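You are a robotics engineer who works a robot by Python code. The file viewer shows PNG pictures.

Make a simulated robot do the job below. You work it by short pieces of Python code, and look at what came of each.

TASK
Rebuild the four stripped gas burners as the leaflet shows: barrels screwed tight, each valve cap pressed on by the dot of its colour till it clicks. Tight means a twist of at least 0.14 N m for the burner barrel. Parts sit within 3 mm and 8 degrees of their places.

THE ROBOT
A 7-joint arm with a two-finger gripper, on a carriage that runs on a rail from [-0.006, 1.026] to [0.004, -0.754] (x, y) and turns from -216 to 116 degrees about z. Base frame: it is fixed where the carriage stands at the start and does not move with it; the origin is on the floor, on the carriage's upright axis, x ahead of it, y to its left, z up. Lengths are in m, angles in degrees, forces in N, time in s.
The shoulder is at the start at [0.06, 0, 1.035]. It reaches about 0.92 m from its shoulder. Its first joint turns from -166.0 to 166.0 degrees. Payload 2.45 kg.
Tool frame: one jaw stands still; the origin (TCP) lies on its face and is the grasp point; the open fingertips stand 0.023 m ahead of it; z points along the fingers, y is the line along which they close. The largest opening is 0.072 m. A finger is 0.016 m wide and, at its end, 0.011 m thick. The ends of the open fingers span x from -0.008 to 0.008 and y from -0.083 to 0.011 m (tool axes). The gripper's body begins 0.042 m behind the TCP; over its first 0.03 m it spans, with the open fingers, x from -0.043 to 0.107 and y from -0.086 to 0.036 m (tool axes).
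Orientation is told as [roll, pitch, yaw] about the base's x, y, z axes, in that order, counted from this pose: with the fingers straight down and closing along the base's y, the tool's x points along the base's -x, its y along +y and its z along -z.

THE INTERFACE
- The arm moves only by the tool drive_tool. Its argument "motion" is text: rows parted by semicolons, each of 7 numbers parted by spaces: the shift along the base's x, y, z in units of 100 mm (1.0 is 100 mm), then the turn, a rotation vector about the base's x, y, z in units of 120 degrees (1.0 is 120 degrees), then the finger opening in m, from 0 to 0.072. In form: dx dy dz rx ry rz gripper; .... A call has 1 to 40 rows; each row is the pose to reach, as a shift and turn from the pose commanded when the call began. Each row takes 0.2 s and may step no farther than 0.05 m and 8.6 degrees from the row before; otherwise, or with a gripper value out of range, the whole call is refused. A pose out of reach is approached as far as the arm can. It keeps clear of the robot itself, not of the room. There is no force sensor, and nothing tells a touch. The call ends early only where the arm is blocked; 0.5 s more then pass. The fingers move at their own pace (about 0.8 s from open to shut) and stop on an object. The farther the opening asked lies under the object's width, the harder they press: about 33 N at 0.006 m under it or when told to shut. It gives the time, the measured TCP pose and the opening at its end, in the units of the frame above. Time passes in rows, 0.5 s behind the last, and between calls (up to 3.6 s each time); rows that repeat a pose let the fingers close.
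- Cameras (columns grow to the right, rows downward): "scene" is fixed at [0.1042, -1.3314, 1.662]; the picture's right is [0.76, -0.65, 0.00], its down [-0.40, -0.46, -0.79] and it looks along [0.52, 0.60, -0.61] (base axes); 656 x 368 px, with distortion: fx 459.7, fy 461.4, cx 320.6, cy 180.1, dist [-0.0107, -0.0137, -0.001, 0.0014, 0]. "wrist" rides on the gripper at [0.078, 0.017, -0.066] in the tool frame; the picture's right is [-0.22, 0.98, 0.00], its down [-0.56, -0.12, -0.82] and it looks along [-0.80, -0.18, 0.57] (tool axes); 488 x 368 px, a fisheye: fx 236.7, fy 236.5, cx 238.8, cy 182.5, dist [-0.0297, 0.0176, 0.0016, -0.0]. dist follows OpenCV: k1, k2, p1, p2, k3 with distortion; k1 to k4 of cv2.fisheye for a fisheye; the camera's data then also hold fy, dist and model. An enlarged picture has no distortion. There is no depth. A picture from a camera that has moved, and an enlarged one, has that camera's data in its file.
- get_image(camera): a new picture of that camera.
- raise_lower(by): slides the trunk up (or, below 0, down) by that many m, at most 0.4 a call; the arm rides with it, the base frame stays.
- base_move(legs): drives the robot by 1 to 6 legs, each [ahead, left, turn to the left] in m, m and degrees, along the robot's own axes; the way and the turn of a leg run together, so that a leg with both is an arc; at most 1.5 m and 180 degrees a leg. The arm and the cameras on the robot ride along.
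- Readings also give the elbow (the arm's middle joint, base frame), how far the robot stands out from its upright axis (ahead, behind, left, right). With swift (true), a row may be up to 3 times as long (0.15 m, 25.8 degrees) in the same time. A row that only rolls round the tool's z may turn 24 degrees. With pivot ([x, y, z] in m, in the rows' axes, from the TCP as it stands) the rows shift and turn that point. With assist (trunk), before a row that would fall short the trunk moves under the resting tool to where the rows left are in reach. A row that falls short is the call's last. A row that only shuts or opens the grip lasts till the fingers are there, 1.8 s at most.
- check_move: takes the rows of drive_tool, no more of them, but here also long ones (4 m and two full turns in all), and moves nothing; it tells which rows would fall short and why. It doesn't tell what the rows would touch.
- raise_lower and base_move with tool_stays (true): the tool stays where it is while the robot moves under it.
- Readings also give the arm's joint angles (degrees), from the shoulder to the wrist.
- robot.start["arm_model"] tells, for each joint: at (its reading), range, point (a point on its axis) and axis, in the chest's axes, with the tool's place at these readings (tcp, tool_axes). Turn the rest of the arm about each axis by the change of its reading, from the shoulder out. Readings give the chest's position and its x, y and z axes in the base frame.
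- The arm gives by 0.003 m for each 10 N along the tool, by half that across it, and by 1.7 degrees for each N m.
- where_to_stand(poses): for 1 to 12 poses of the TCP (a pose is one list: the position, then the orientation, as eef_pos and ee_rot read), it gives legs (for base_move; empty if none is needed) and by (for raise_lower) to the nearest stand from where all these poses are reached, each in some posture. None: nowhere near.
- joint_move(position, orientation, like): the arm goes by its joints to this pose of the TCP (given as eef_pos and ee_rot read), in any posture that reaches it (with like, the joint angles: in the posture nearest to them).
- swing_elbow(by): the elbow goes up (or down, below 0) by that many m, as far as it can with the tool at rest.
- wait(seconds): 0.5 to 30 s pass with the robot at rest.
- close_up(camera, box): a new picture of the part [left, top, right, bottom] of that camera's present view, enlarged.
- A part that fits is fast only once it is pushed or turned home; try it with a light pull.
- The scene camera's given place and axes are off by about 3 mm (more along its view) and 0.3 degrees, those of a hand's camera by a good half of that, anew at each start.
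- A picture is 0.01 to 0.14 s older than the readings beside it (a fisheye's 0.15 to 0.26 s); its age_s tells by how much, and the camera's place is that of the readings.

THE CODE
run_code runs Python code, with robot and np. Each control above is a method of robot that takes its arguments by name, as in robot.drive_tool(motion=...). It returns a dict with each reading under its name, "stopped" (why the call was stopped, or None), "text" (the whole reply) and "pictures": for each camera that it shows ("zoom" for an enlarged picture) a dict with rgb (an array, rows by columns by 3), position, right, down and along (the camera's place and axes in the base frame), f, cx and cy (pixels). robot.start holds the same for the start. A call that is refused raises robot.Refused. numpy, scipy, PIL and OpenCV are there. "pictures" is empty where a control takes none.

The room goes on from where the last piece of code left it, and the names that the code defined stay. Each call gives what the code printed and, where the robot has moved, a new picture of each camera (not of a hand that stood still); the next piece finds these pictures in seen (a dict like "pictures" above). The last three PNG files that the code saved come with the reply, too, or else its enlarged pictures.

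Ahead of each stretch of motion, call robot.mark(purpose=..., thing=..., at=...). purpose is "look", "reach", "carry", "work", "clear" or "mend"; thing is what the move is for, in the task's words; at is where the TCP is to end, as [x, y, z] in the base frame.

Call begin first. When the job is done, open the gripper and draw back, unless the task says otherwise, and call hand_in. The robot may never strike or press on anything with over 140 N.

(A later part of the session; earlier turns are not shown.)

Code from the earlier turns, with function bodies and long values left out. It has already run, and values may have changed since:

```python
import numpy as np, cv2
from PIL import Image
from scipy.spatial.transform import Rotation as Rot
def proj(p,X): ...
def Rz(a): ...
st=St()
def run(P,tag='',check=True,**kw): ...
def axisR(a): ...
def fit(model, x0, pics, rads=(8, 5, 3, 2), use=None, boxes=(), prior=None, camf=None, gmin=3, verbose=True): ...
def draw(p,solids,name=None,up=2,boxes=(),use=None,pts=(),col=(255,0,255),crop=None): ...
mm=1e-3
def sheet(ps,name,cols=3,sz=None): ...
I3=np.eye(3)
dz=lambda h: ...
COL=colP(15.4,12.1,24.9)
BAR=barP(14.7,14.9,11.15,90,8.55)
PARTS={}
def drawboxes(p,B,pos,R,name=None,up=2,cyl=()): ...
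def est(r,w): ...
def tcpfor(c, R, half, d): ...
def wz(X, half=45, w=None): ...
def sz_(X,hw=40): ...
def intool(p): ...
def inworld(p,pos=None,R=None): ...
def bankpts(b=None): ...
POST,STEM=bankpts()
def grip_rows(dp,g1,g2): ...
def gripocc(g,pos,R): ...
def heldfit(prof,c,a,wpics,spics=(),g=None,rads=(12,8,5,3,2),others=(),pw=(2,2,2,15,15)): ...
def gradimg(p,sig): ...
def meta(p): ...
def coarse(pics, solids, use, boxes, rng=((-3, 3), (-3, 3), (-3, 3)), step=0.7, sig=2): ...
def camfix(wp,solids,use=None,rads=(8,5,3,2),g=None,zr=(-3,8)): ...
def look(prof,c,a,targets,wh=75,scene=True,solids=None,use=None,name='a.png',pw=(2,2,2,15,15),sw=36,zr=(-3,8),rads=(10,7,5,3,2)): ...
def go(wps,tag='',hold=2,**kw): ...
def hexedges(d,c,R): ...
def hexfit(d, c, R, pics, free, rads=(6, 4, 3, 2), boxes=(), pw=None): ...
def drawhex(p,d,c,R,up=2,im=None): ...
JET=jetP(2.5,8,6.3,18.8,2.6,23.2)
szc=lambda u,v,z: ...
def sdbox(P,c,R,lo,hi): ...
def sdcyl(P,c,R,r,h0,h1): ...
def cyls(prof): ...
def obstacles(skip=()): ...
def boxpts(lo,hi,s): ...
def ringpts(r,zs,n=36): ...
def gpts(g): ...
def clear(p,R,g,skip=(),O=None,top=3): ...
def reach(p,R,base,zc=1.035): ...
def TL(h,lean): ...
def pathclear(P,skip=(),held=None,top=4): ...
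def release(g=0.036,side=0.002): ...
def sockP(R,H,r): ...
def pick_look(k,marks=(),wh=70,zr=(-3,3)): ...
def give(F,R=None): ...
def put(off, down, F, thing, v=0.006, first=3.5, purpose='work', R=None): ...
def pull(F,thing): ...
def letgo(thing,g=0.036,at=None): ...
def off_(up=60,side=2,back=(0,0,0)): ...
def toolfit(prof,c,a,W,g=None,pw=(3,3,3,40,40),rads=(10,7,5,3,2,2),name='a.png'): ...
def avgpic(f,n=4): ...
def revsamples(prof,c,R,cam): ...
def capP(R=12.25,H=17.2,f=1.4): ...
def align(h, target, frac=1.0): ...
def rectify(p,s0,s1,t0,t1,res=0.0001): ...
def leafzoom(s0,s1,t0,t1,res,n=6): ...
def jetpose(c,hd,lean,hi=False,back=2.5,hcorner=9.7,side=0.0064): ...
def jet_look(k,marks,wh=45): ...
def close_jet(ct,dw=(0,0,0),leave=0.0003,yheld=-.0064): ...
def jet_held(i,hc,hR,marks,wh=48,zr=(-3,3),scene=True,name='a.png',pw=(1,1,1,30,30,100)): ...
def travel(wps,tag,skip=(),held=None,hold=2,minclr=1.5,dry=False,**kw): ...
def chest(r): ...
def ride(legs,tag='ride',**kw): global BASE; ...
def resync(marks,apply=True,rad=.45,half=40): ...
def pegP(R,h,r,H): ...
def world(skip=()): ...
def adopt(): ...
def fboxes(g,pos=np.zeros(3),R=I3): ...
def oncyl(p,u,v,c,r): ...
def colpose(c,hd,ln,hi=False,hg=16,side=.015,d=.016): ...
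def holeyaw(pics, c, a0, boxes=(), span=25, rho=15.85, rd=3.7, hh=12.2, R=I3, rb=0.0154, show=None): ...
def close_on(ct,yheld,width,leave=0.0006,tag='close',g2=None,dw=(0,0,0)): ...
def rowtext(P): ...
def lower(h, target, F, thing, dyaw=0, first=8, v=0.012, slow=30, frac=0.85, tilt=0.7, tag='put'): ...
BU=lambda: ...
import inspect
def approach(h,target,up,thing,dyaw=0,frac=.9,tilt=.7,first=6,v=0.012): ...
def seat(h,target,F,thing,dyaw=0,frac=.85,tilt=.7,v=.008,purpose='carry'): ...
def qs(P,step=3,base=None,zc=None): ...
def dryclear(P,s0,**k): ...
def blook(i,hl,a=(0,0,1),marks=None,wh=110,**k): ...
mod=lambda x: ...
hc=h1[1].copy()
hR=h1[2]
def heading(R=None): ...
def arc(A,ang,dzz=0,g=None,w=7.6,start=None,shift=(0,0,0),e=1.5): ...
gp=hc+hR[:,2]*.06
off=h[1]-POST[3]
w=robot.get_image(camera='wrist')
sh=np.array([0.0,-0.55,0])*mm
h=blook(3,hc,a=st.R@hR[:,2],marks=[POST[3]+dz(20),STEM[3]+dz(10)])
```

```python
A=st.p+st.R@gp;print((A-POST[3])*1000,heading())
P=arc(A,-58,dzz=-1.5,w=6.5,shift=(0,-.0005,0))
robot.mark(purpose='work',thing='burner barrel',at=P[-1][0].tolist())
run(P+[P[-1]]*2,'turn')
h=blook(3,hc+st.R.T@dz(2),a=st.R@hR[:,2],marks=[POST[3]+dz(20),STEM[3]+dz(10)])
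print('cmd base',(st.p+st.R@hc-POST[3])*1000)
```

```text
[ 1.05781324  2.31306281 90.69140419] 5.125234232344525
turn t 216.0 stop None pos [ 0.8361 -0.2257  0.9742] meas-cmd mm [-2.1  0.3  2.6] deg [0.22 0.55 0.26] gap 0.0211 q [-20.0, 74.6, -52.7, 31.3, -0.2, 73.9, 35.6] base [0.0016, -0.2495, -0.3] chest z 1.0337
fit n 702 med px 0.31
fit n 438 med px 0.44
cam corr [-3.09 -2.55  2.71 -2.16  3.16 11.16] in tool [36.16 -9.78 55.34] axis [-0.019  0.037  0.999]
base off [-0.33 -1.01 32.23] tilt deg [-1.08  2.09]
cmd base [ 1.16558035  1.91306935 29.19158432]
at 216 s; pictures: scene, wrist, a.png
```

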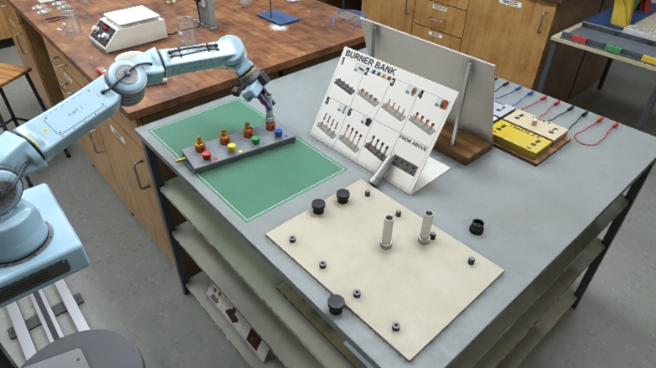

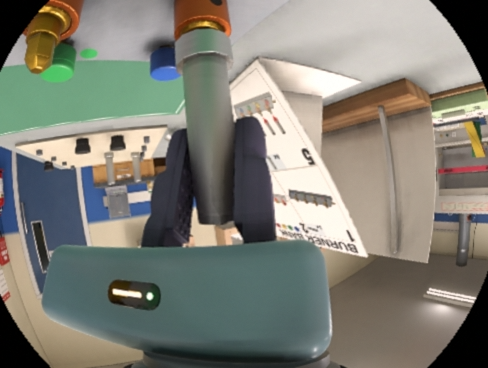

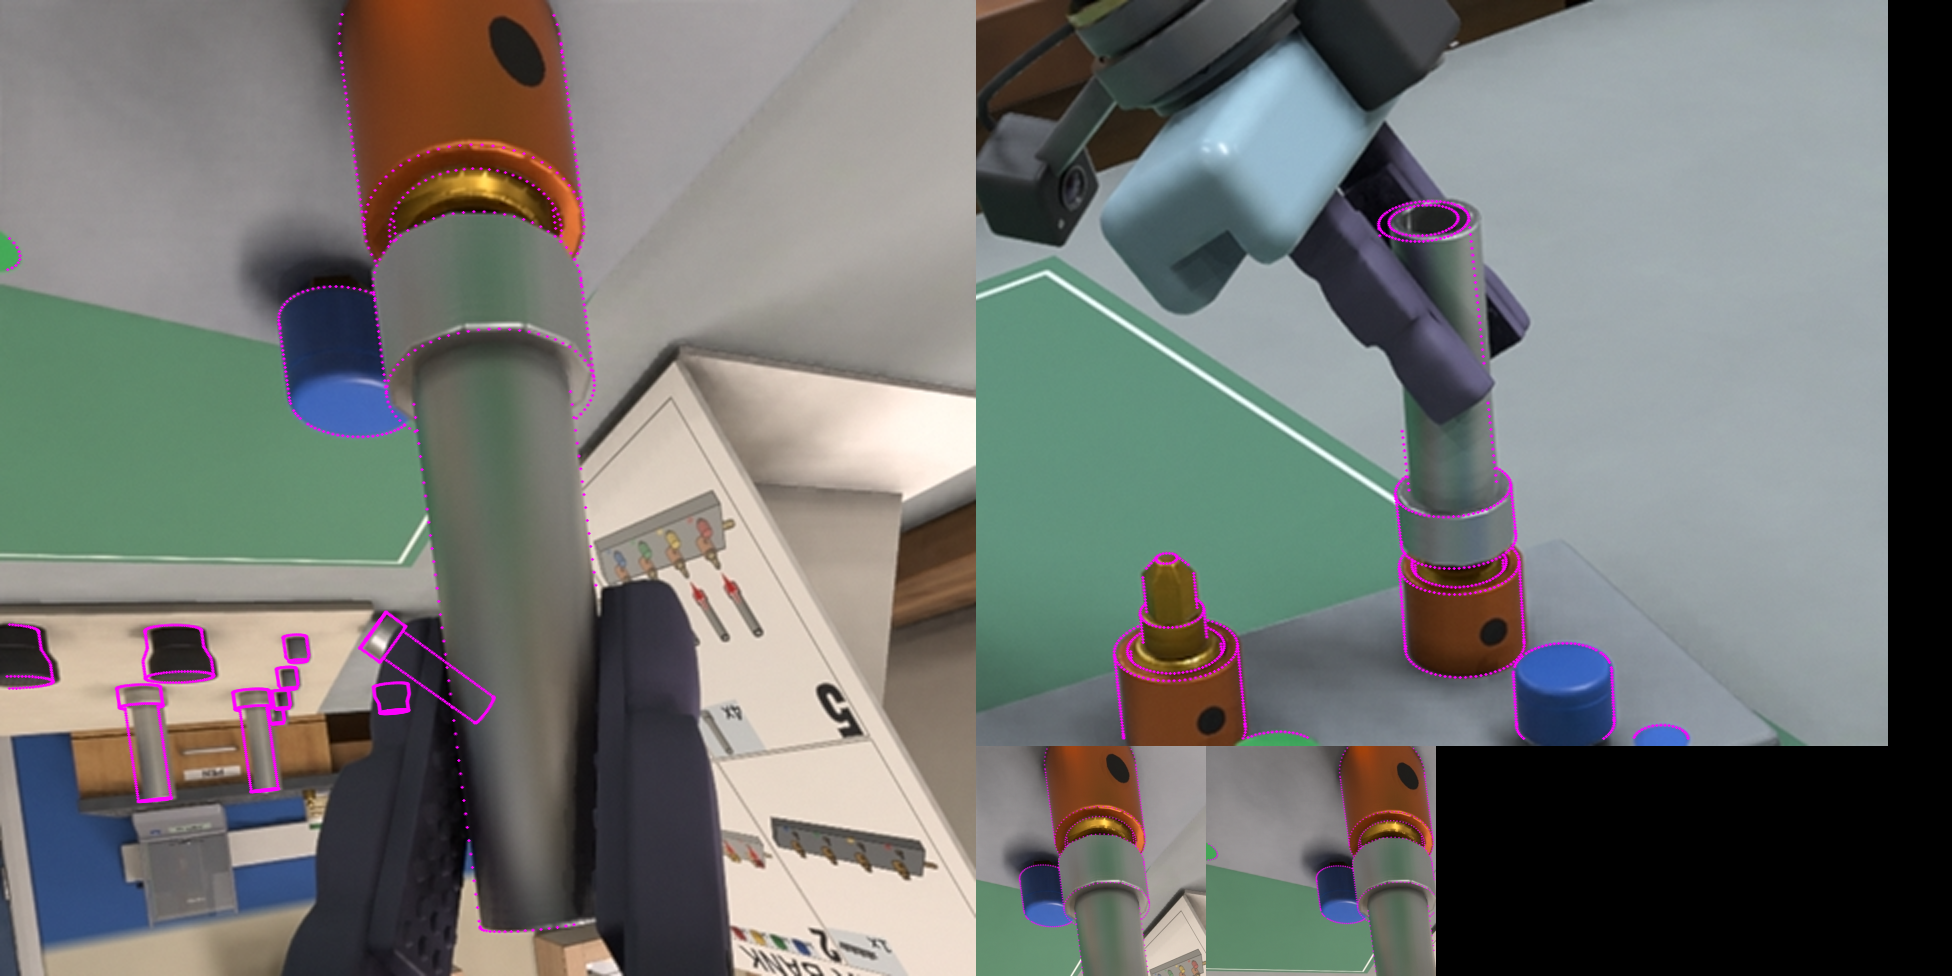

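```python
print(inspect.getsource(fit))
def bz(i,z0,name='a.png',n=3,xy=.3):
    S=avgpic(lambda:sz_(POST[i]+dz(62),56),n);pos=st.p+st.d[:3]*mm;B=fboxes(st.last['finger_gap'],pos,st.R)
    WS=world()
    mod=lambda x:[(BAR,POST[i]+x[:3]*mm+dz(z0),Rot.from_rotvec([x[3]*mm,x[4]*mm,0]).as_matrix())]+WS
    x=fit(mod,np.zeros(5),[S],(4,3,2,1.5),use=[0],boxes=B,prior=lambda x:x/np.array([xy,xy,5,4,4]))
    print('barrel',i+1,'xy',x[:2].round(2),'z',round(z0+x[2],2),'tilt',np.degrees(x[3:]*mm).round(2))
    if name: draw(S,mod(x),name,boxes=B,up=2)
    return z0+x[2]
z1=bz(3,32.3)
```

```text
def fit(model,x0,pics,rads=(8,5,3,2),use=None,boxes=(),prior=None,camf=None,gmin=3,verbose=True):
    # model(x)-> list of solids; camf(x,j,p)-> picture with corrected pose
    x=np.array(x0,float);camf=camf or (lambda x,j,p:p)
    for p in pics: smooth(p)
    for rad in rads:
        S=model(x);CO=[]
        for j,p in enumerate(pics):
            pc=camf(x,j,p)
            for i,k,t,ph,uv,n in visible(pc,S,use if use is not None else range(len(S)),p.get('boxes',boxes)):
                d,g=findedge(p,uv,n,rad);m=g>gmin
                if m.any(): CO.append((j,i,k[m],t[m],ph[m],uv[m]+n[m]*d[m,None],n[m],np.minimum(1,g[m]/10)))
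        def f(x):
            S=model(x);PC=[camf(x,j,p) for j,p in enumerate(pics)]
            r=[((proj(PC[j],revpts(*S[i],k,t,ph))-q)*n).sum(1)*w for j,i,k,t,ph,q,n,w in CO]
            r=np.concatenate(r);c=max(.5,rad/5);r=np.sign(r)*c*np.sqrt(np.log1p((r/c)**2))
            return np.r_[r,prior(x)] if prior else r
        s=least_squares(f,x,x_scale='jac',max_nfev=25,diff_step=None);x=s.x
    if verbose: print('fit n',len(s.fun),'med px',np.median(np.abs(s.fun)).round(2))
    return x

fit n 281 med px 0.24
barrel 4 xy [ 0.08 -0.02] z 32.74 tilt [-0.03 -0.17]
at 216 s; pictures: a.png
```

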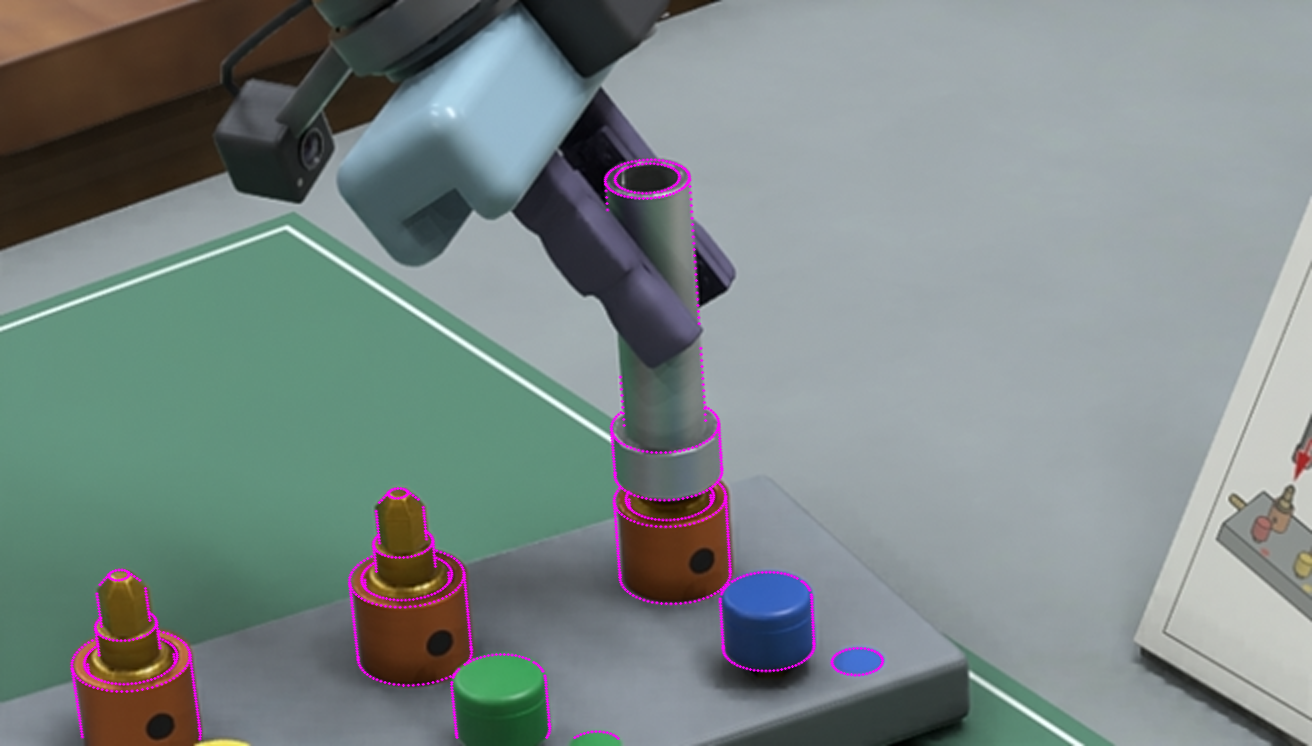

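```python
class Scr: pass
sc=Scr();sc.R=st.R.copy();sc.h=heading();sc.i=3;sc.gp=gp.copy();sc.hg=60
sc.off=lambda hd:np.array([np.interp(hd,[-53,5,60],[2.0,1.0,.6]),np.interp(hd,[-53,5,60],[2.3,2.2,1.2]),-.5])*mm
def spose(hd,zb,gap=0,g=0):
    R=Rz(hd-sc.h)@sc.R;return (POST[sc.i]+sc.off(hd)+dz(zb+sc.hg)-R@(sc.gp-np.array([0,gap*mm,0])),R,g)
def ramp(ang,w,e=1.5):
    T=abs(ang)/w;e=min(e,T);n=int(np.ceil(T+e-1e-6));tt=np.linspace(0,T+e,n+1)[1:]
    return np.where(tt<e,tt**2/(2*e),np.where(tt>T,T-(T+e-tt)**2/(2*e),tt-e/2))/T
def backrows(h0,h1,zb,go_=.032,gap=4.5,w=8.3):
    p=spose(h0,zb,0,st.g);P=[p,(p[0],p[1],go_)];S=ramp(h1-h0,w);n=len(S)
    for j,s in enumerate(S): P.append(spose(h0+(h1-h0)*s,zb,gap*min(1,(j+1)/2,(n-1-j)/2+.1),go_))
    return P
def strokerows(h0,h1,z0,z1,w=8.0,g=0):
    return [spose(h0+(h1-h0)*s,z0+(z1-z0)*min(1,s*3)*.7+(z1-z0)*s*.3,0,g) for s in ramp(h1-h0,w)]
P=backrows(sc.h,61,32.7);PARTS['bar4']=(BAR,POST[3]+dz(32.7),I3)
print(len(P),[(np.linalg.norm(P[0][0]-st.p)*1000).round(1)]);print(robot.check_move(motion=rowtext(P))['text'])
robot.mark(purpose='work',thing='burner barrel',at=P[-1][0].tolist())
run(P+[P[-1]],'back')
ct=pick_look('bar4',marks=[POST[3]+dz(20),STEM[3]+dz(10)],wh=110)
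Rc=Rot.from_rotvec(st.d[3:]*mm).as_matrix()@st.R
print('grip point in tool',(ct+Rc.T@dz(60))*1000)
```

```text
18 [np.float64(3.2)]
every row is in reach
back t 220.4 stop None pos [ 0.8181 -0.2335  0.9737] meas-cmd mm [-1.5 -0.7 -0.9] deg [-0.33 -0.16 -0.12] gap 0.0325 q [12.6, 66.9, 21.8, 39.3, -4.5, 71.9, -93.5] base [0.0016, -0.2495, -0.4] chest z 1.0339
fit n 665 med px 0.46
cam corr [-1.84 -1.26  0.15 -0.87  1.06 -5.32] base in tool [ 36.33 -11.95  55.  ]
grip point in tool [  0.35822682 -11.77279131   6.97579559]
at 220 s; pictures: scene, wrist, a.png
```

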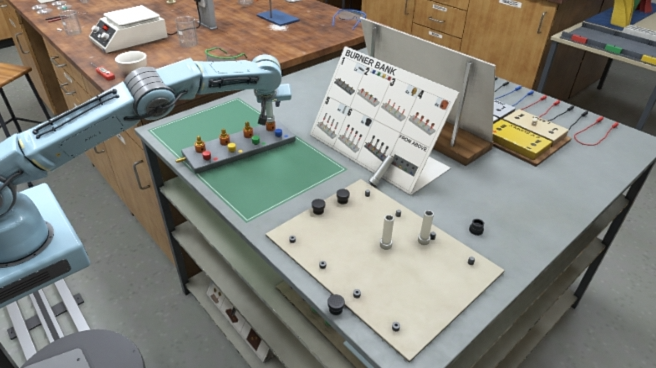

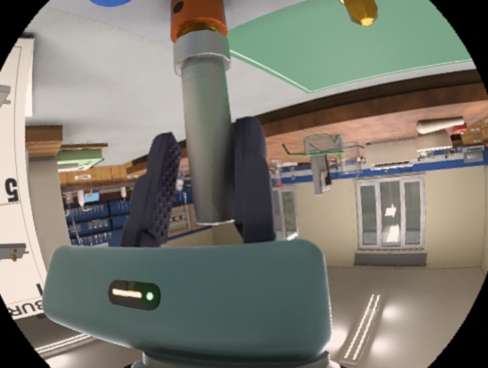

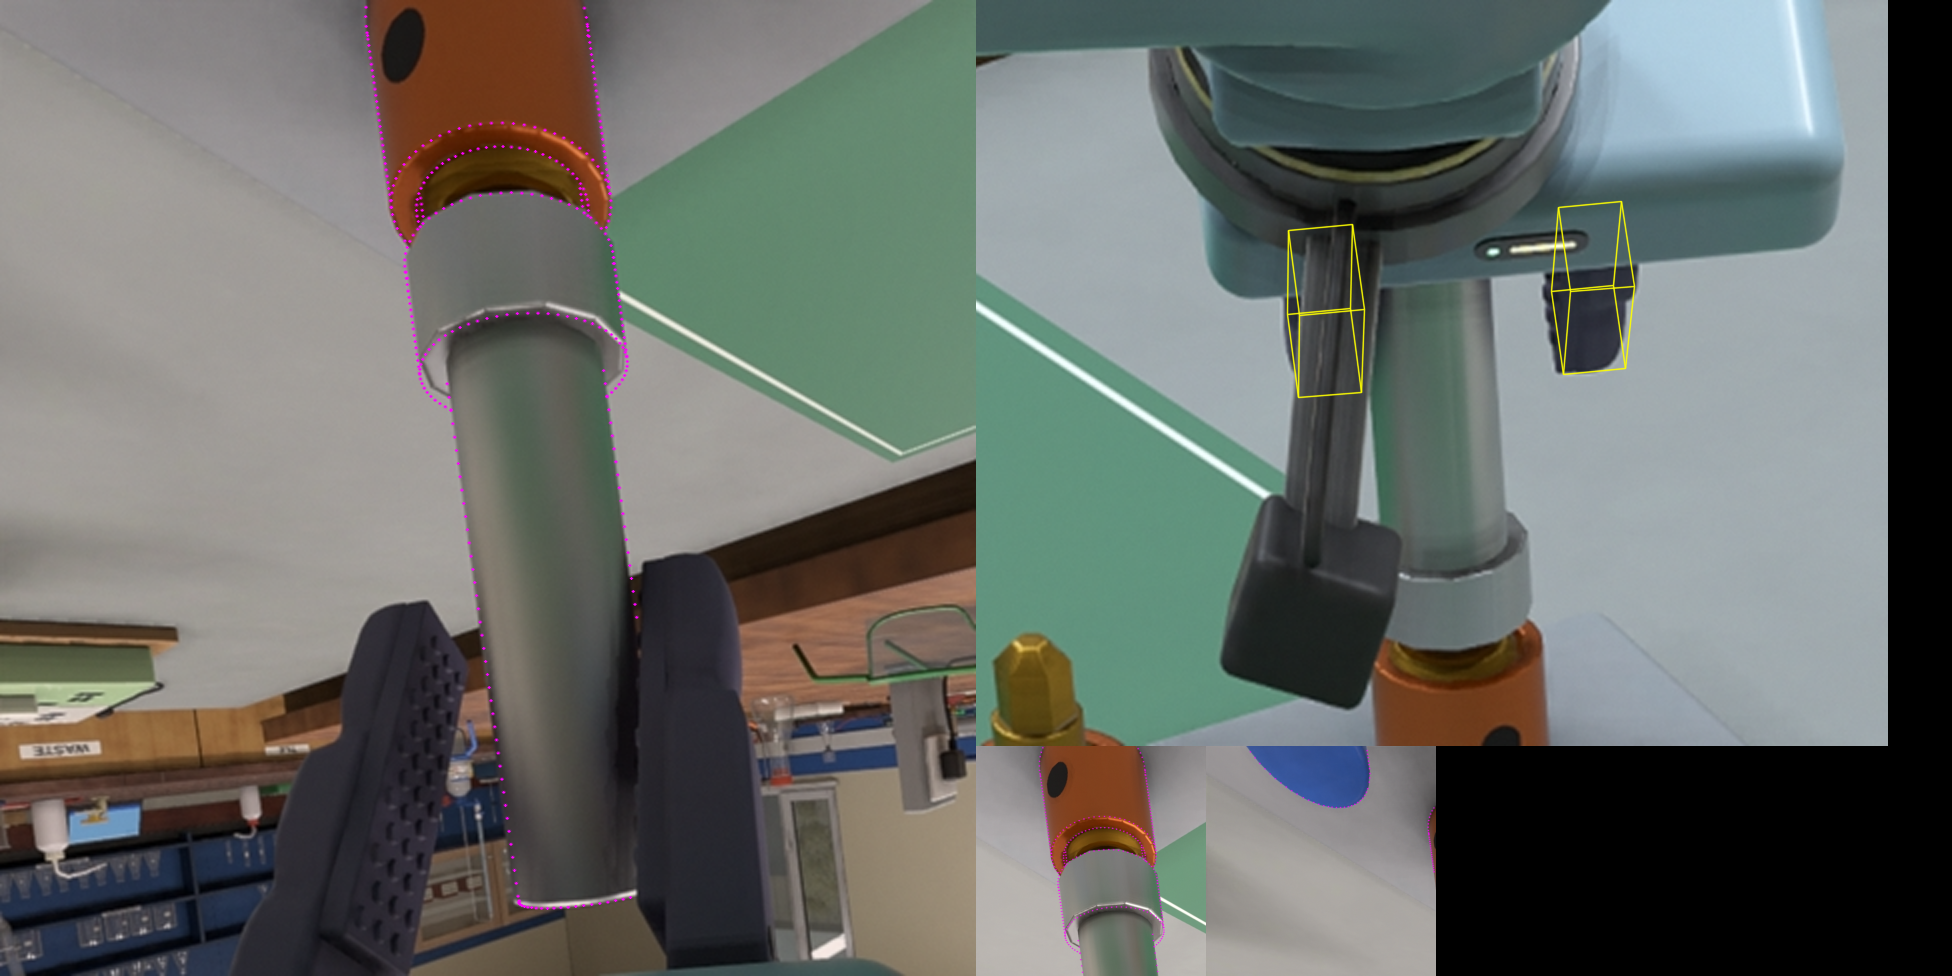

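```python
sc.gp=np.array([.5,-10.8,6.9])*mm
sc.off=lambda hd:np.array([np.interp(hd,[-53,5,60],[2.0,1.2,1.5]),np.interp(hd,[-53,5,60],[2.3,2.2,1.4]),-.3])*mm
def stroke(h0,h1,z0,z1,hold=1,tag='turn'):
    p=spose(h0,z0,0,st.g);P=[p,(p[0],p[1],0.)]+strokerows(h0,h1,z0,z1)
    robot.mark(purpose='work',thing='burner barrel',at=P[-1][0].tolist());return run(P+[P[-1]]*hold,tag)
del PARTS['bar4']
stroke(61,-53,32.7,30.5)
st.d=np.array([-2,-2.3,2,0,0,0.])
z2=bz(3,32.0)
Wa=wz(st.p+st.R@(sc.gp+hR[:,2]*-.045),60);Image.fromarray(Wa['rgb']).save('b.png')
```

```text
turn t 224.9 stop None pos [ 0.836  -0.2274  0.9729] meas-cmd mm [-2.7 -2.4  0.7] deg [-0.01  0.37 -0.42] gap 0.0202 q [-19.9, 75.1, -53.6, 30.3, -0.2, 75.0, 36.1] base [0.0016, -0.2495, -0.4] chest z 1.0343
fit n 280 med px 0.32
barrel 4 xy [ 0.08 -0.  ] z 32.34 tilt [ 0.03 -0.15]
at 225 s; pictures: scene, wrist, a.png, b.png
```

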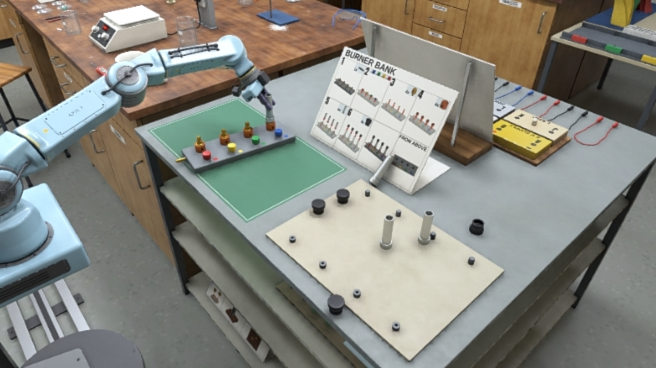

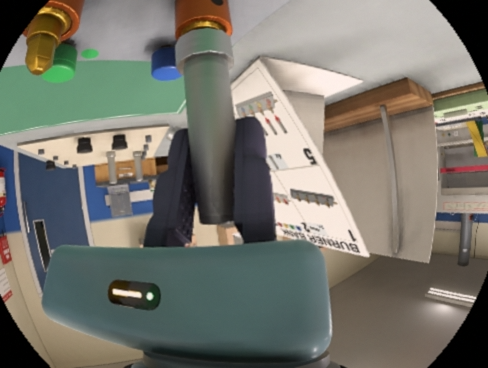

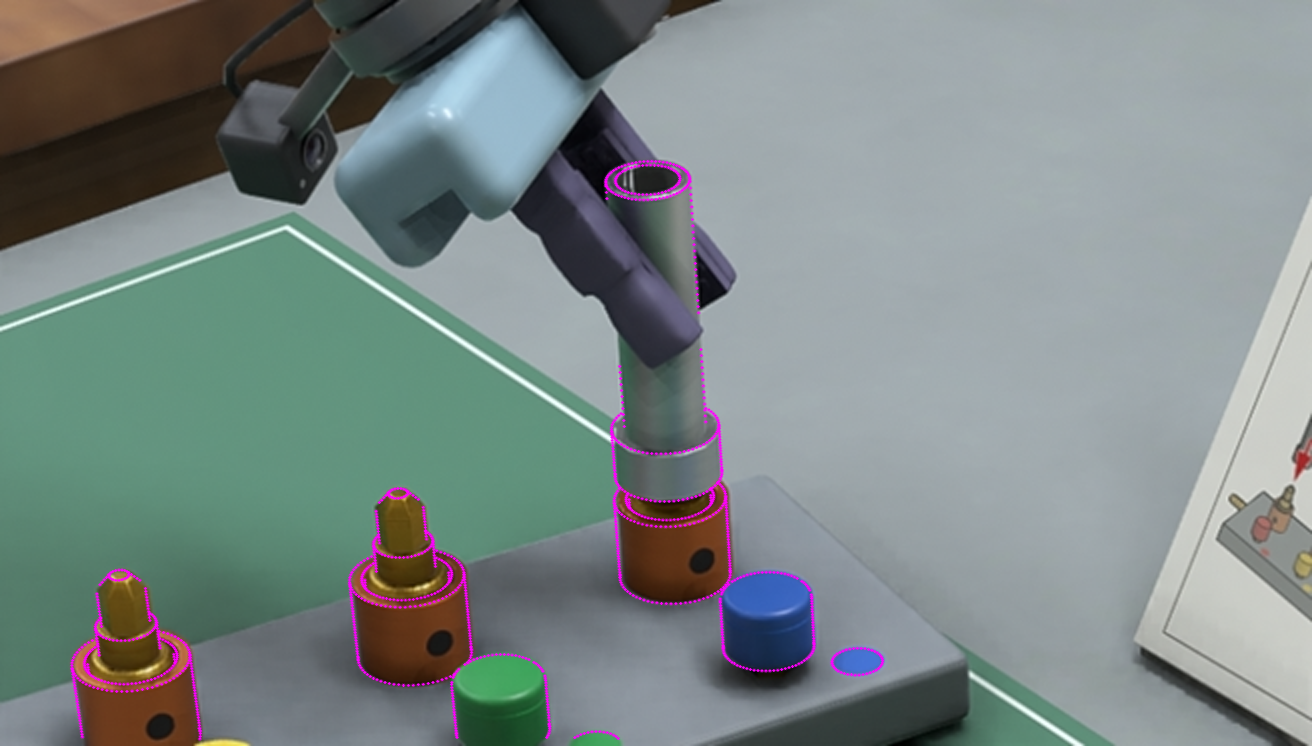

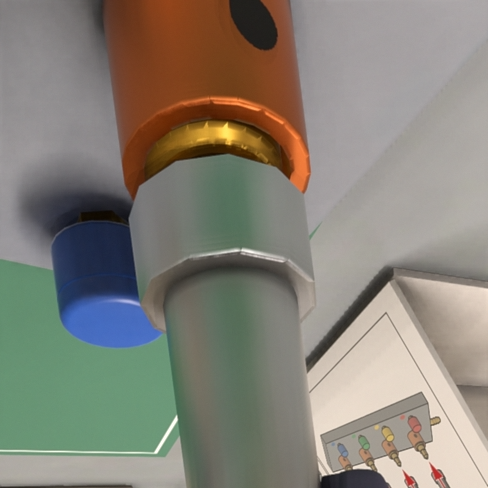

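```python
from scipy.ndimage import map_coordinates
def nutphase(p,c,R=I3,name=None,hs=(0.0,14.9),span=58):
    # turn (deg, mod 30) of the nut's corners about the axis, from its two front edges
    G=cv2.GaussianBlur(np.asarray(p['rgb'],'float32'),(0,0),.9);o=R.T@(np.array(p['position'])-c);a0=np.degrees(np.arctan2(o[1],o[0]))
    A=a0+np.arange(-span,span+.1,1.);PH=np.arange(0,30,.5);tot=np.zeros(len(PH));best=[]
    for hh in hs:
        sc_=np.zeros((len(PH),25,5));D=np.arange(-12,13)*.12
        for j,ph in enumerate(PH):
            r=14.7*np.cos(np.radians(15))/np.cos(np.radians((A-ph)%30-15))
            for m,sk in enumerate((-.4,-.2,0,.2,.4)):
                X=np.stack([r*np.cos(np.radians(A)),r*np.sin(np.radians(A)),hh+sk*np.sin(np.radians(A-a0))],1)*mm
                u=proj(p,c+X@R.T);n=proj(p,c+(X+dz(1))@R.T)-u
                U=u[None]+n[None]*np.r_[D-.12,D[-2:]+.12][:,None,None]
                V=np.stack([map_coordinates(G[...,k],[U[...,1],U[...,0]],order=1) for k in range(3)],-1)
                sc_[j,:,m]=np.linalg.norm(V[2:]-V[:-2],axis=-1).clip(0,60).mean(1)
        s=sc_.max((1,2));tot+=(s-s.mean())/s.mean();best.append((PH[s.argmax()],round(float(s.max()/s.mean()),2)))
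    ph=PH[tot.argmax()]
    if name:
        pts=[c+R@(np.array([14.7*np.cos(np.radians(a)),14.7*np.sin(np.radians(a)),hh])*mm) for a in ph+30*np.arange(12) for hh in hs if np.cos(np.radians(a-a0))>.2]
        draw(p,[],name,pts=pts)
    return float(ph),best
def tlook(i,zb,name='b.png',hg=None):
    # barrel in the tool frame, then the nut's turn in the world
    c0=st.R.T@(POST[i]+dz(zb)-st.p);w=robot.get_image(camera='wrist')['pictures']['wrist'];a=st.R.T@dz(1000)
    Wb=wz(POST[i]+dz(zb+45),110,w);Wn=wz(POST[i]+dz(zb+6),45,w)
    h=toolfit(BAR,c0,a,Wb,name=None,pw=(3,3,3,15,15));Rn=axisR(h[2][:,2]);xw=st.R.T@np.array([1.,0,0]);z=h[2][:,2];x=xw-z*(xw@z);x/=np.linalg.norm(x);Rn=np.stack([x,np.cross(z,x),z],1)
    ph,b=nutphase(intool(Wn),h[1],Rn,name);print('nut phase',ph,b,'grip pt',((h[1]+z*(hg or sc.hg)*mm)*1000).round(1));return ph
ph=tlook(3,32.3)
def bankchk(name=None):
    S=[avgpic(lambda:sz_(POST[j]*.5+STEM[j]*.5+dz(10),40),2) for j in(0,1,3)];WS=world();use=[j for j in BU() if WS[j][0] is not COL]
    B=fboxes(st.last['finger_gap'],st.p,st.R)
    def mod(x):
        Q=Rz(x[2]);return [(s[0],POST[3]+Q@(s[1]-POST[3])+np.r_[x[:2],0]*mm,Q@s[2]) if j in BU() or s[0] is JET else s for j,s in enumerate(WS)]
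    x=fit(mod,np.zeros(3),S,(8,4,2),use=use,boxes=B,verbose=False);print('bank shift mm / turn deg',x.round(2))
    if name: sheet([draw(s,mod(x),up=1) for s in S],name,2)
    return x
bankchk('a.png')
```

```text
fit n 91 med px 0.36
tool frame [ 33.98 -14.1   56.45] [-0.602  0.025 -0.798]
nut phase 6.5 [(np.float64(5.5), 1.18), (np.float64(14.5), 1.05)] grip pt [ -2.2 -12.6   8.6]
bank shift mm / turn deg [ 0.01 -0.01  0.01]
at 225 s; pictures: b.png, a.png
```

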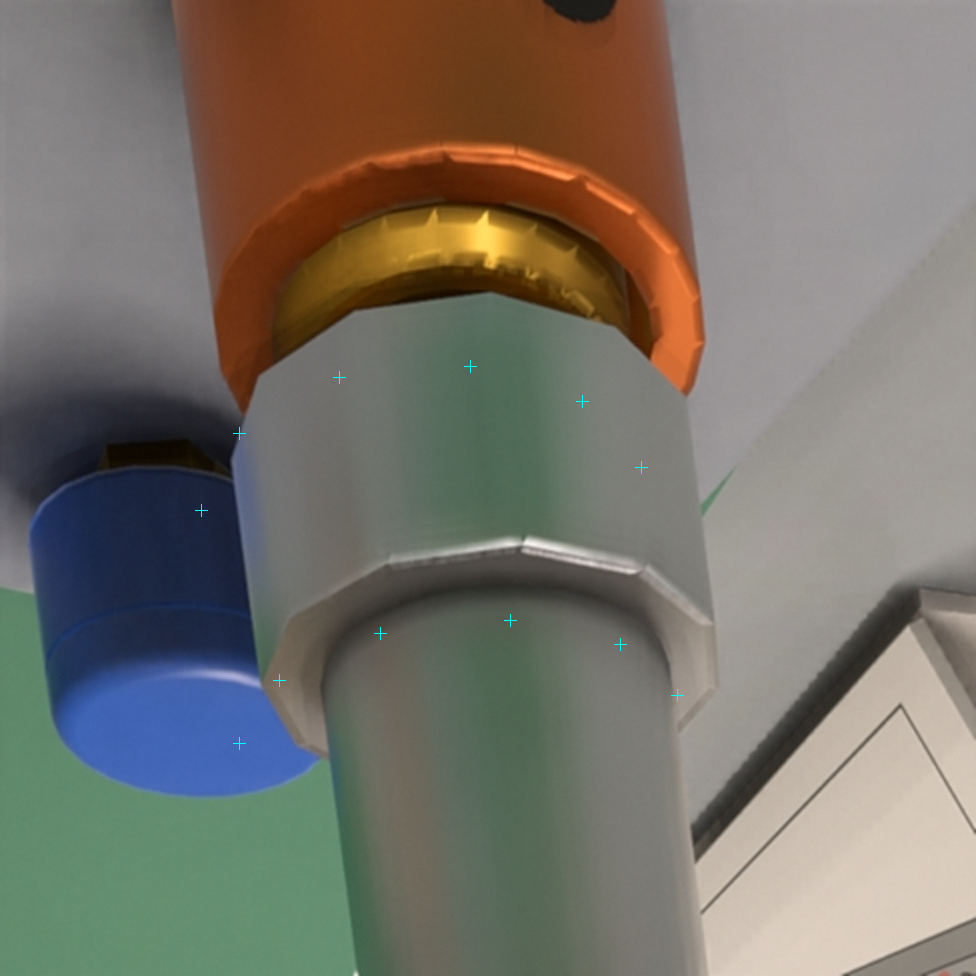

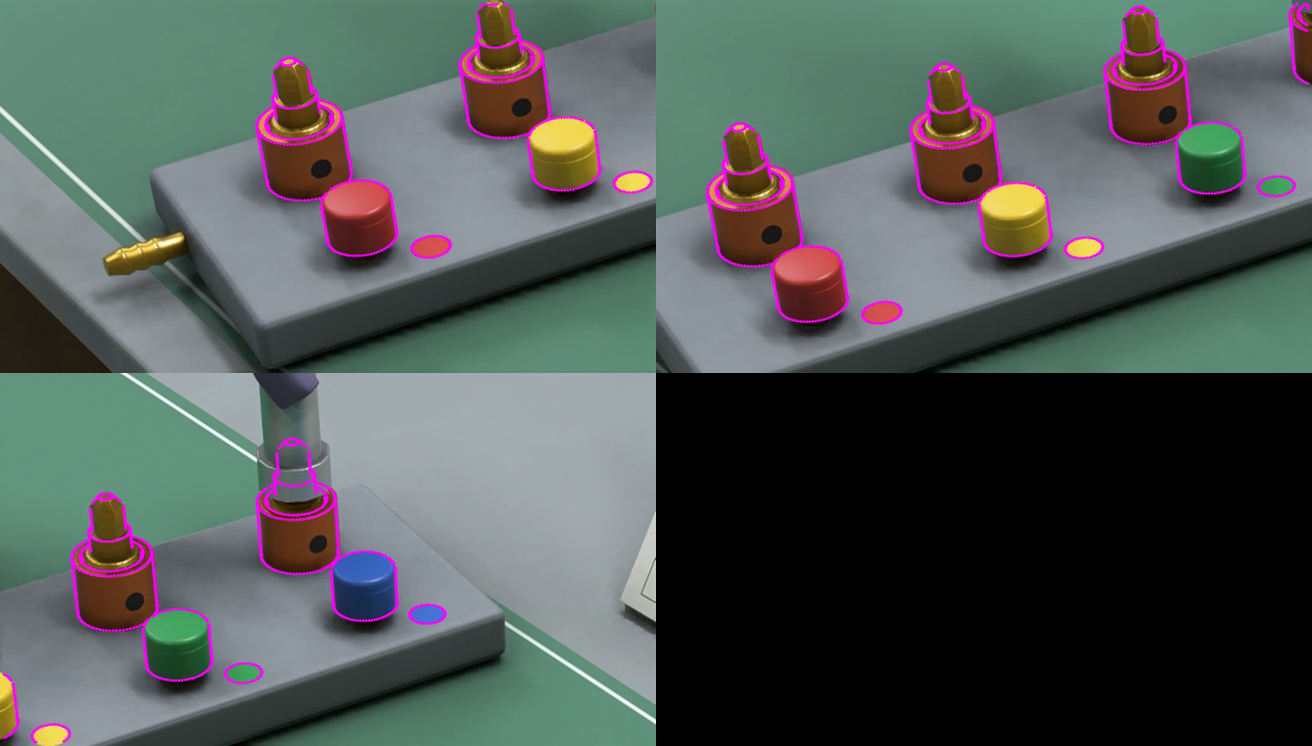

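```python
def tlook(i,zb,name='b.png',hg=None,c0=None):
    a=st.R.T@dz(1000);hg=hg or sc.hg
    if hasattr(sc,'a'): a=sc.a
    c0=sc.gp-a*hg*mm if c0 is None else c0;w=robot.get_image(camera='wrist')['pictures']['wrist']
    Wb=wz(st.p+st.R@(c0+a*.045),110,w);Wn=wz(st.p+st.R@(c0+a*.006),45,w)
    h=toolfit(BAR,c0,a,Wb,name=None,pw=(3,3,3,15,15),rads=(14,10,7,5,3,2));xw=st.R.T@np.array([1.,0,0]);z=h[2][:,2];x=xw-z*(xw@z);x/=np.linalg.norm(x);Rn=np.stack([x,np.cross(z,x),z],1)
    ph,b=nutphase(intool(Wn),h[1],Rn,name);print('nut phase',ph,[(float(u),v) for u,v in b],'grip pt',((h[1]+z*hg*mm)*1000).round(1));return ph
sc.a=hR[:,2].copy()
ph=tlook(3,32.3)
```

```text
fit n 193 med px 0.28
tool frame [ 36.8  -10.35  55.44] [-0.58   0.006 -0.815]
nut phase 11.5 [(11.0, 1.34), (13.0, 1.22)] grip pt [  2.  -10.    6.6]
at 225 s; pictures: b.png
```

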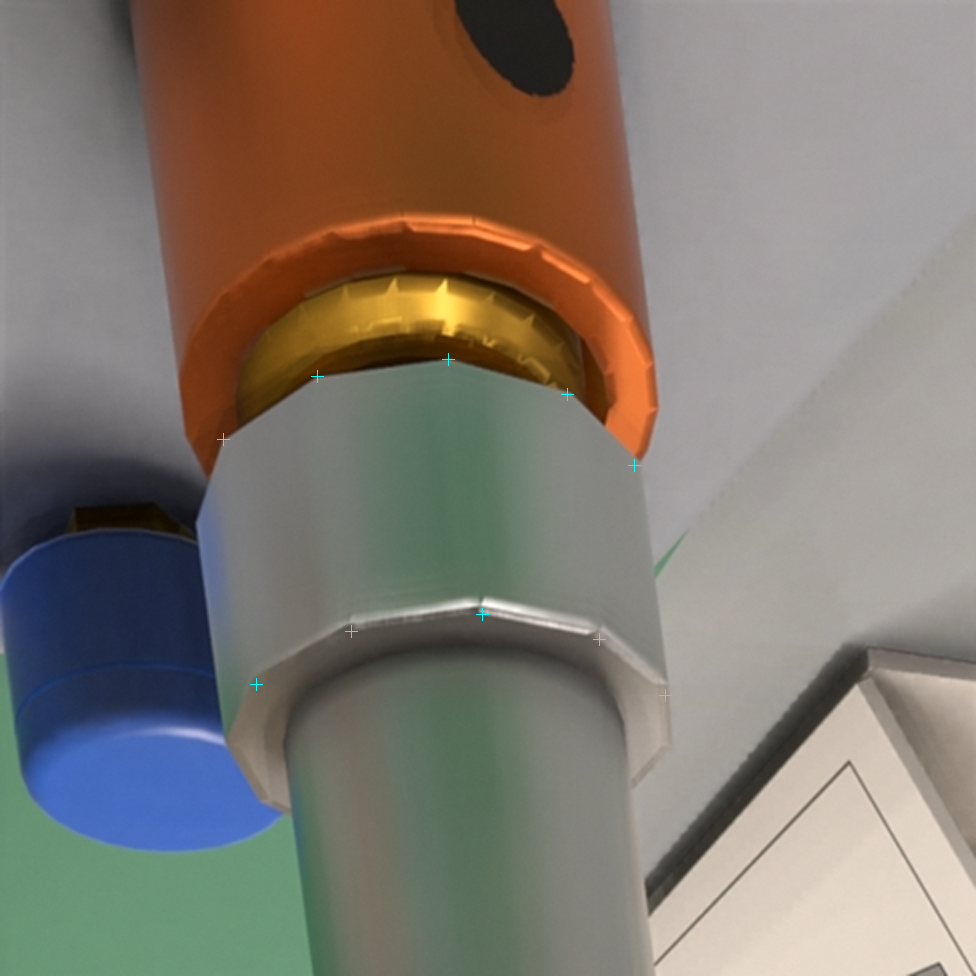

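```python
def cycle(z,h0=62,h1=-53,g=.018,dzs=.45,push=1.0,hold=1):
    P=backrows(heading(),h0,z);p=spose(h0,z,0,P[-1][2]);P[-1]=p
    P+=[(p[0],p[1],g)]+strokerows(h0,h1,z,z-dzs-push,w=8.3,g=g)
    robot.mark(purpose='work',thing='burner barrel',at=P[-1][0].tolist());assert len(P)+hold<=40,len(P)
    return run(P+[P[-1]]*hold,'turn')
LOG=[(0,32.74,None),(114,32.34,11.5)]
def step(**k):
    z=LOG[-1][1];cycle(z,**k);z2=bz(3,z-.4);ph=tlook(3,z2);x=bankchk();a=k.get('h0',62)-k.get('h1',-53)
    slip=(ph-(LOG[-1][2]-a)+15)%30-15;LOG.append((LOG[-1][0]+a,z2,ph));print('turned',LOG[-1][0],'dz',round(z2-z,2),'slip',slip);return z2-z,slip,x
step()
```

```text
turn t 233.2 stop None pos [ 0.8375 -0.2257  0.9729] meas-cmd mm [-1.2 -0.7  0.4] deg [-0.04  0.25 -0.46] gap 0.0217 q [-19.9, 75.1, -53.2, 30.3, -0.5, 74.8, 36.3] base [0.0016, -0.2495, -0.3] chest z 1.0343
fit n 283 med px 0.29
barrel 4 xy [ 0.09 -0.01] z 31.87 tilt [ 0.03 -0.15]
fit n 192 med px 0.27
tool frame [ 37.34 -11.13  55.33] [-0.583  0.006 -0.812]
nut phase 15.0 [(15.0, 1.32), (18.0, 1.21)] grip pt [  2.4 -10.7   6.6]
bank shift mm / turn deg [ 0.01 -0.01  0.02]
Traceback (most recent call last):
  File "code127", line 10, in <module>
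    step()
    ~~~~^^
  File "code127", line 9, in step
    slip=(ph-(LOG[-1][2]-a)+15)%30-15;LOG.append((LOG[-1][0]+a,z2,ph));print('turned',LOG[-1][0],'dz',round(z2-z,2),'slip',slip);return z2-z,slip,x
                                                  ~~~~~~~~~~^~
TypeError: can only concatenate str (not "int") to str
at 233 s; pictures: scene, wrist, a.png, b.png
```

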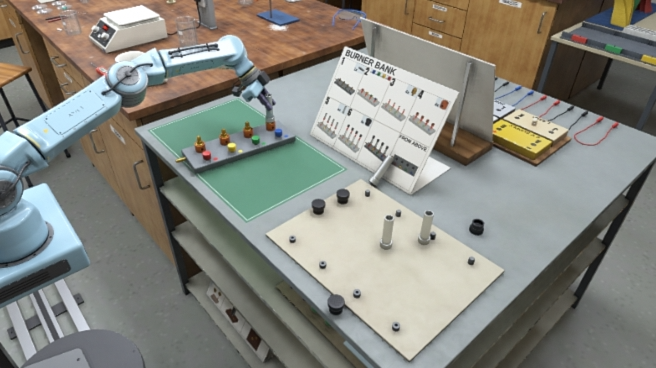

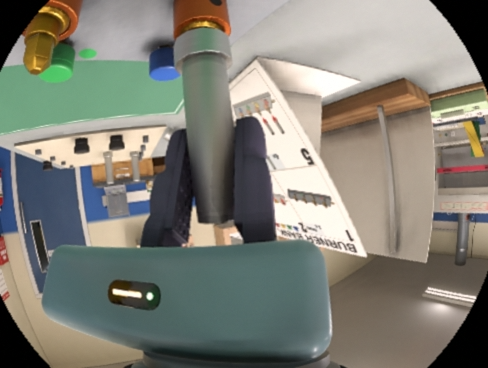

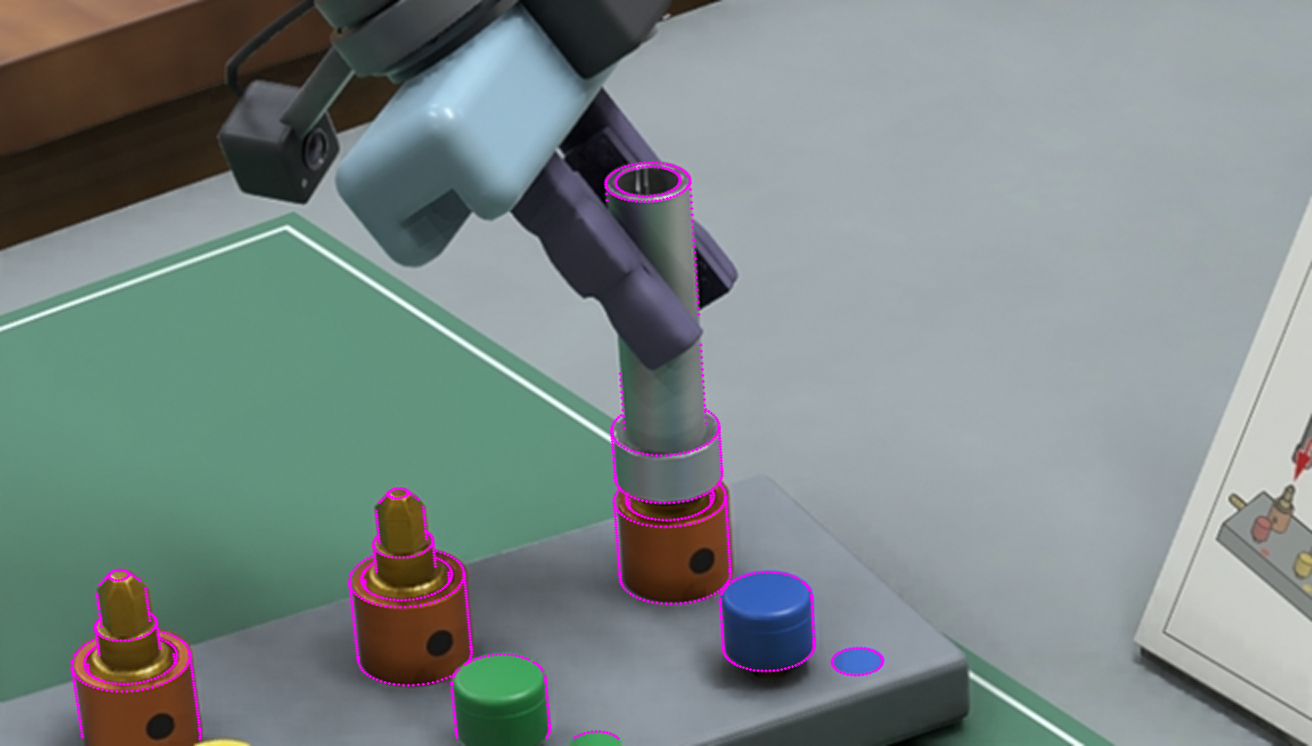

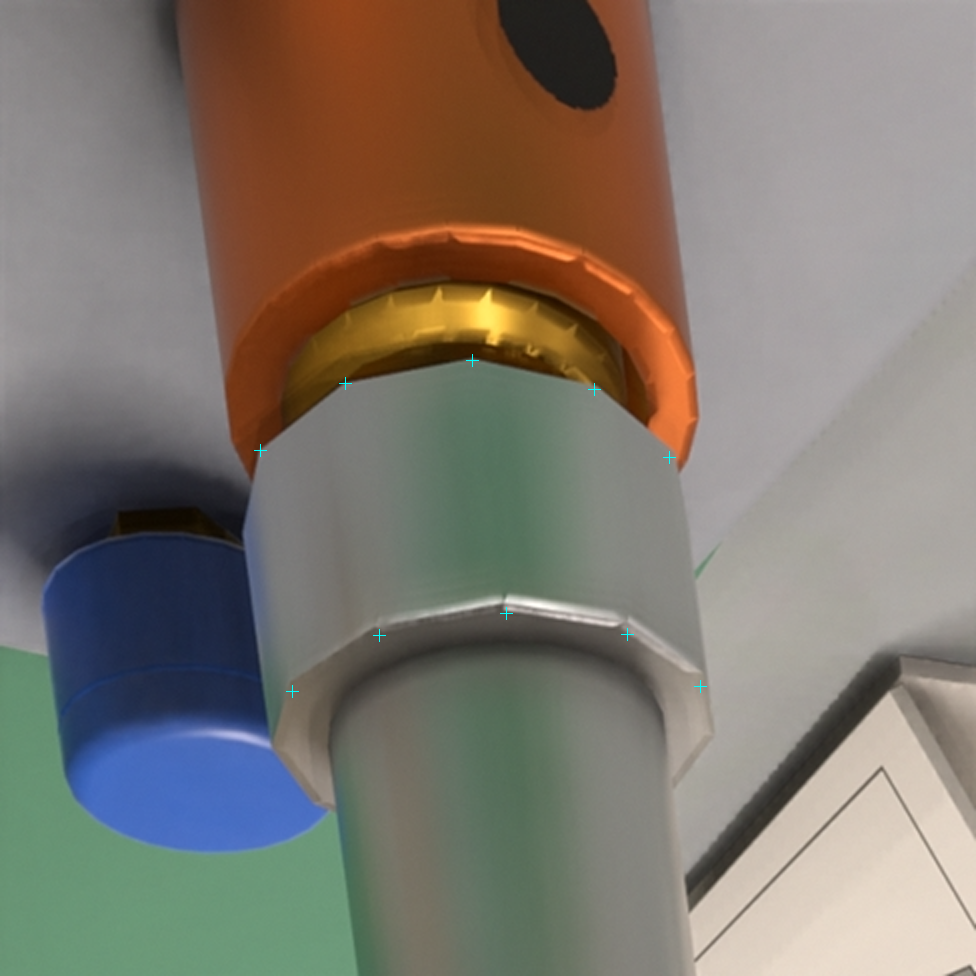

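```python
SL=[(0,32.74,None),(114,32.34,11.5),(229,31.87,15.0)]
def step(**k):
    z=SL[-1][1];cycle(z,**k);z2=bz(sc.i,z-.4);ph=tlook(sc.i,z2);x=bankchk();a=k.get('h0',62)-k.get('h1',-53)
    slip=(ph-(SL[-1][2]-a)+15)%30-15;SL.append((SL[-1][0]+a,z2,ph));print('== turned',SL[-1][0],'dz',round(z2-z,2),'slip',slip);return z2-z,slip,x
for n in range(4):
    d_,s_,x=step()
    if d_>-.3 or abs(s_)>7 or np.abs(x).max()>.4: break
```

```text
turn t 241.3 stop None pos [ 0.8366 -0.2269  0.9725] meas-cmd mm [-2.1 -1.9  0.4] deg [ 0.2   0.43 -0.36] gap 0.0205 q [-19.6, 75.0, -53.0, 30.0, -0.6, 75.2, 36.2] base [0.0016, -0.2495, -0.4] chest z 1.0327
fit n 284 med px 0.25
barrel 4 xy [ 0.08 -0.01] z 31.43 tilt [ 0.05 -0.13]
fit n 194 med px 0.36
tool frame [ 37.32 -10.25  55.46] [-0.578  0.002 -0.816]
nut phase 0.5 [(0.5, 1.34), (1.0, 1.22)] grip pt [  2.6 -10.1   6.5]
bank shift mm / turn deg [ 0.01 -0.    0.02]
== turned 344 dz -0.44 slip 10.5
at 241 s; pictures: scene, wrist, a.png, b.png
```

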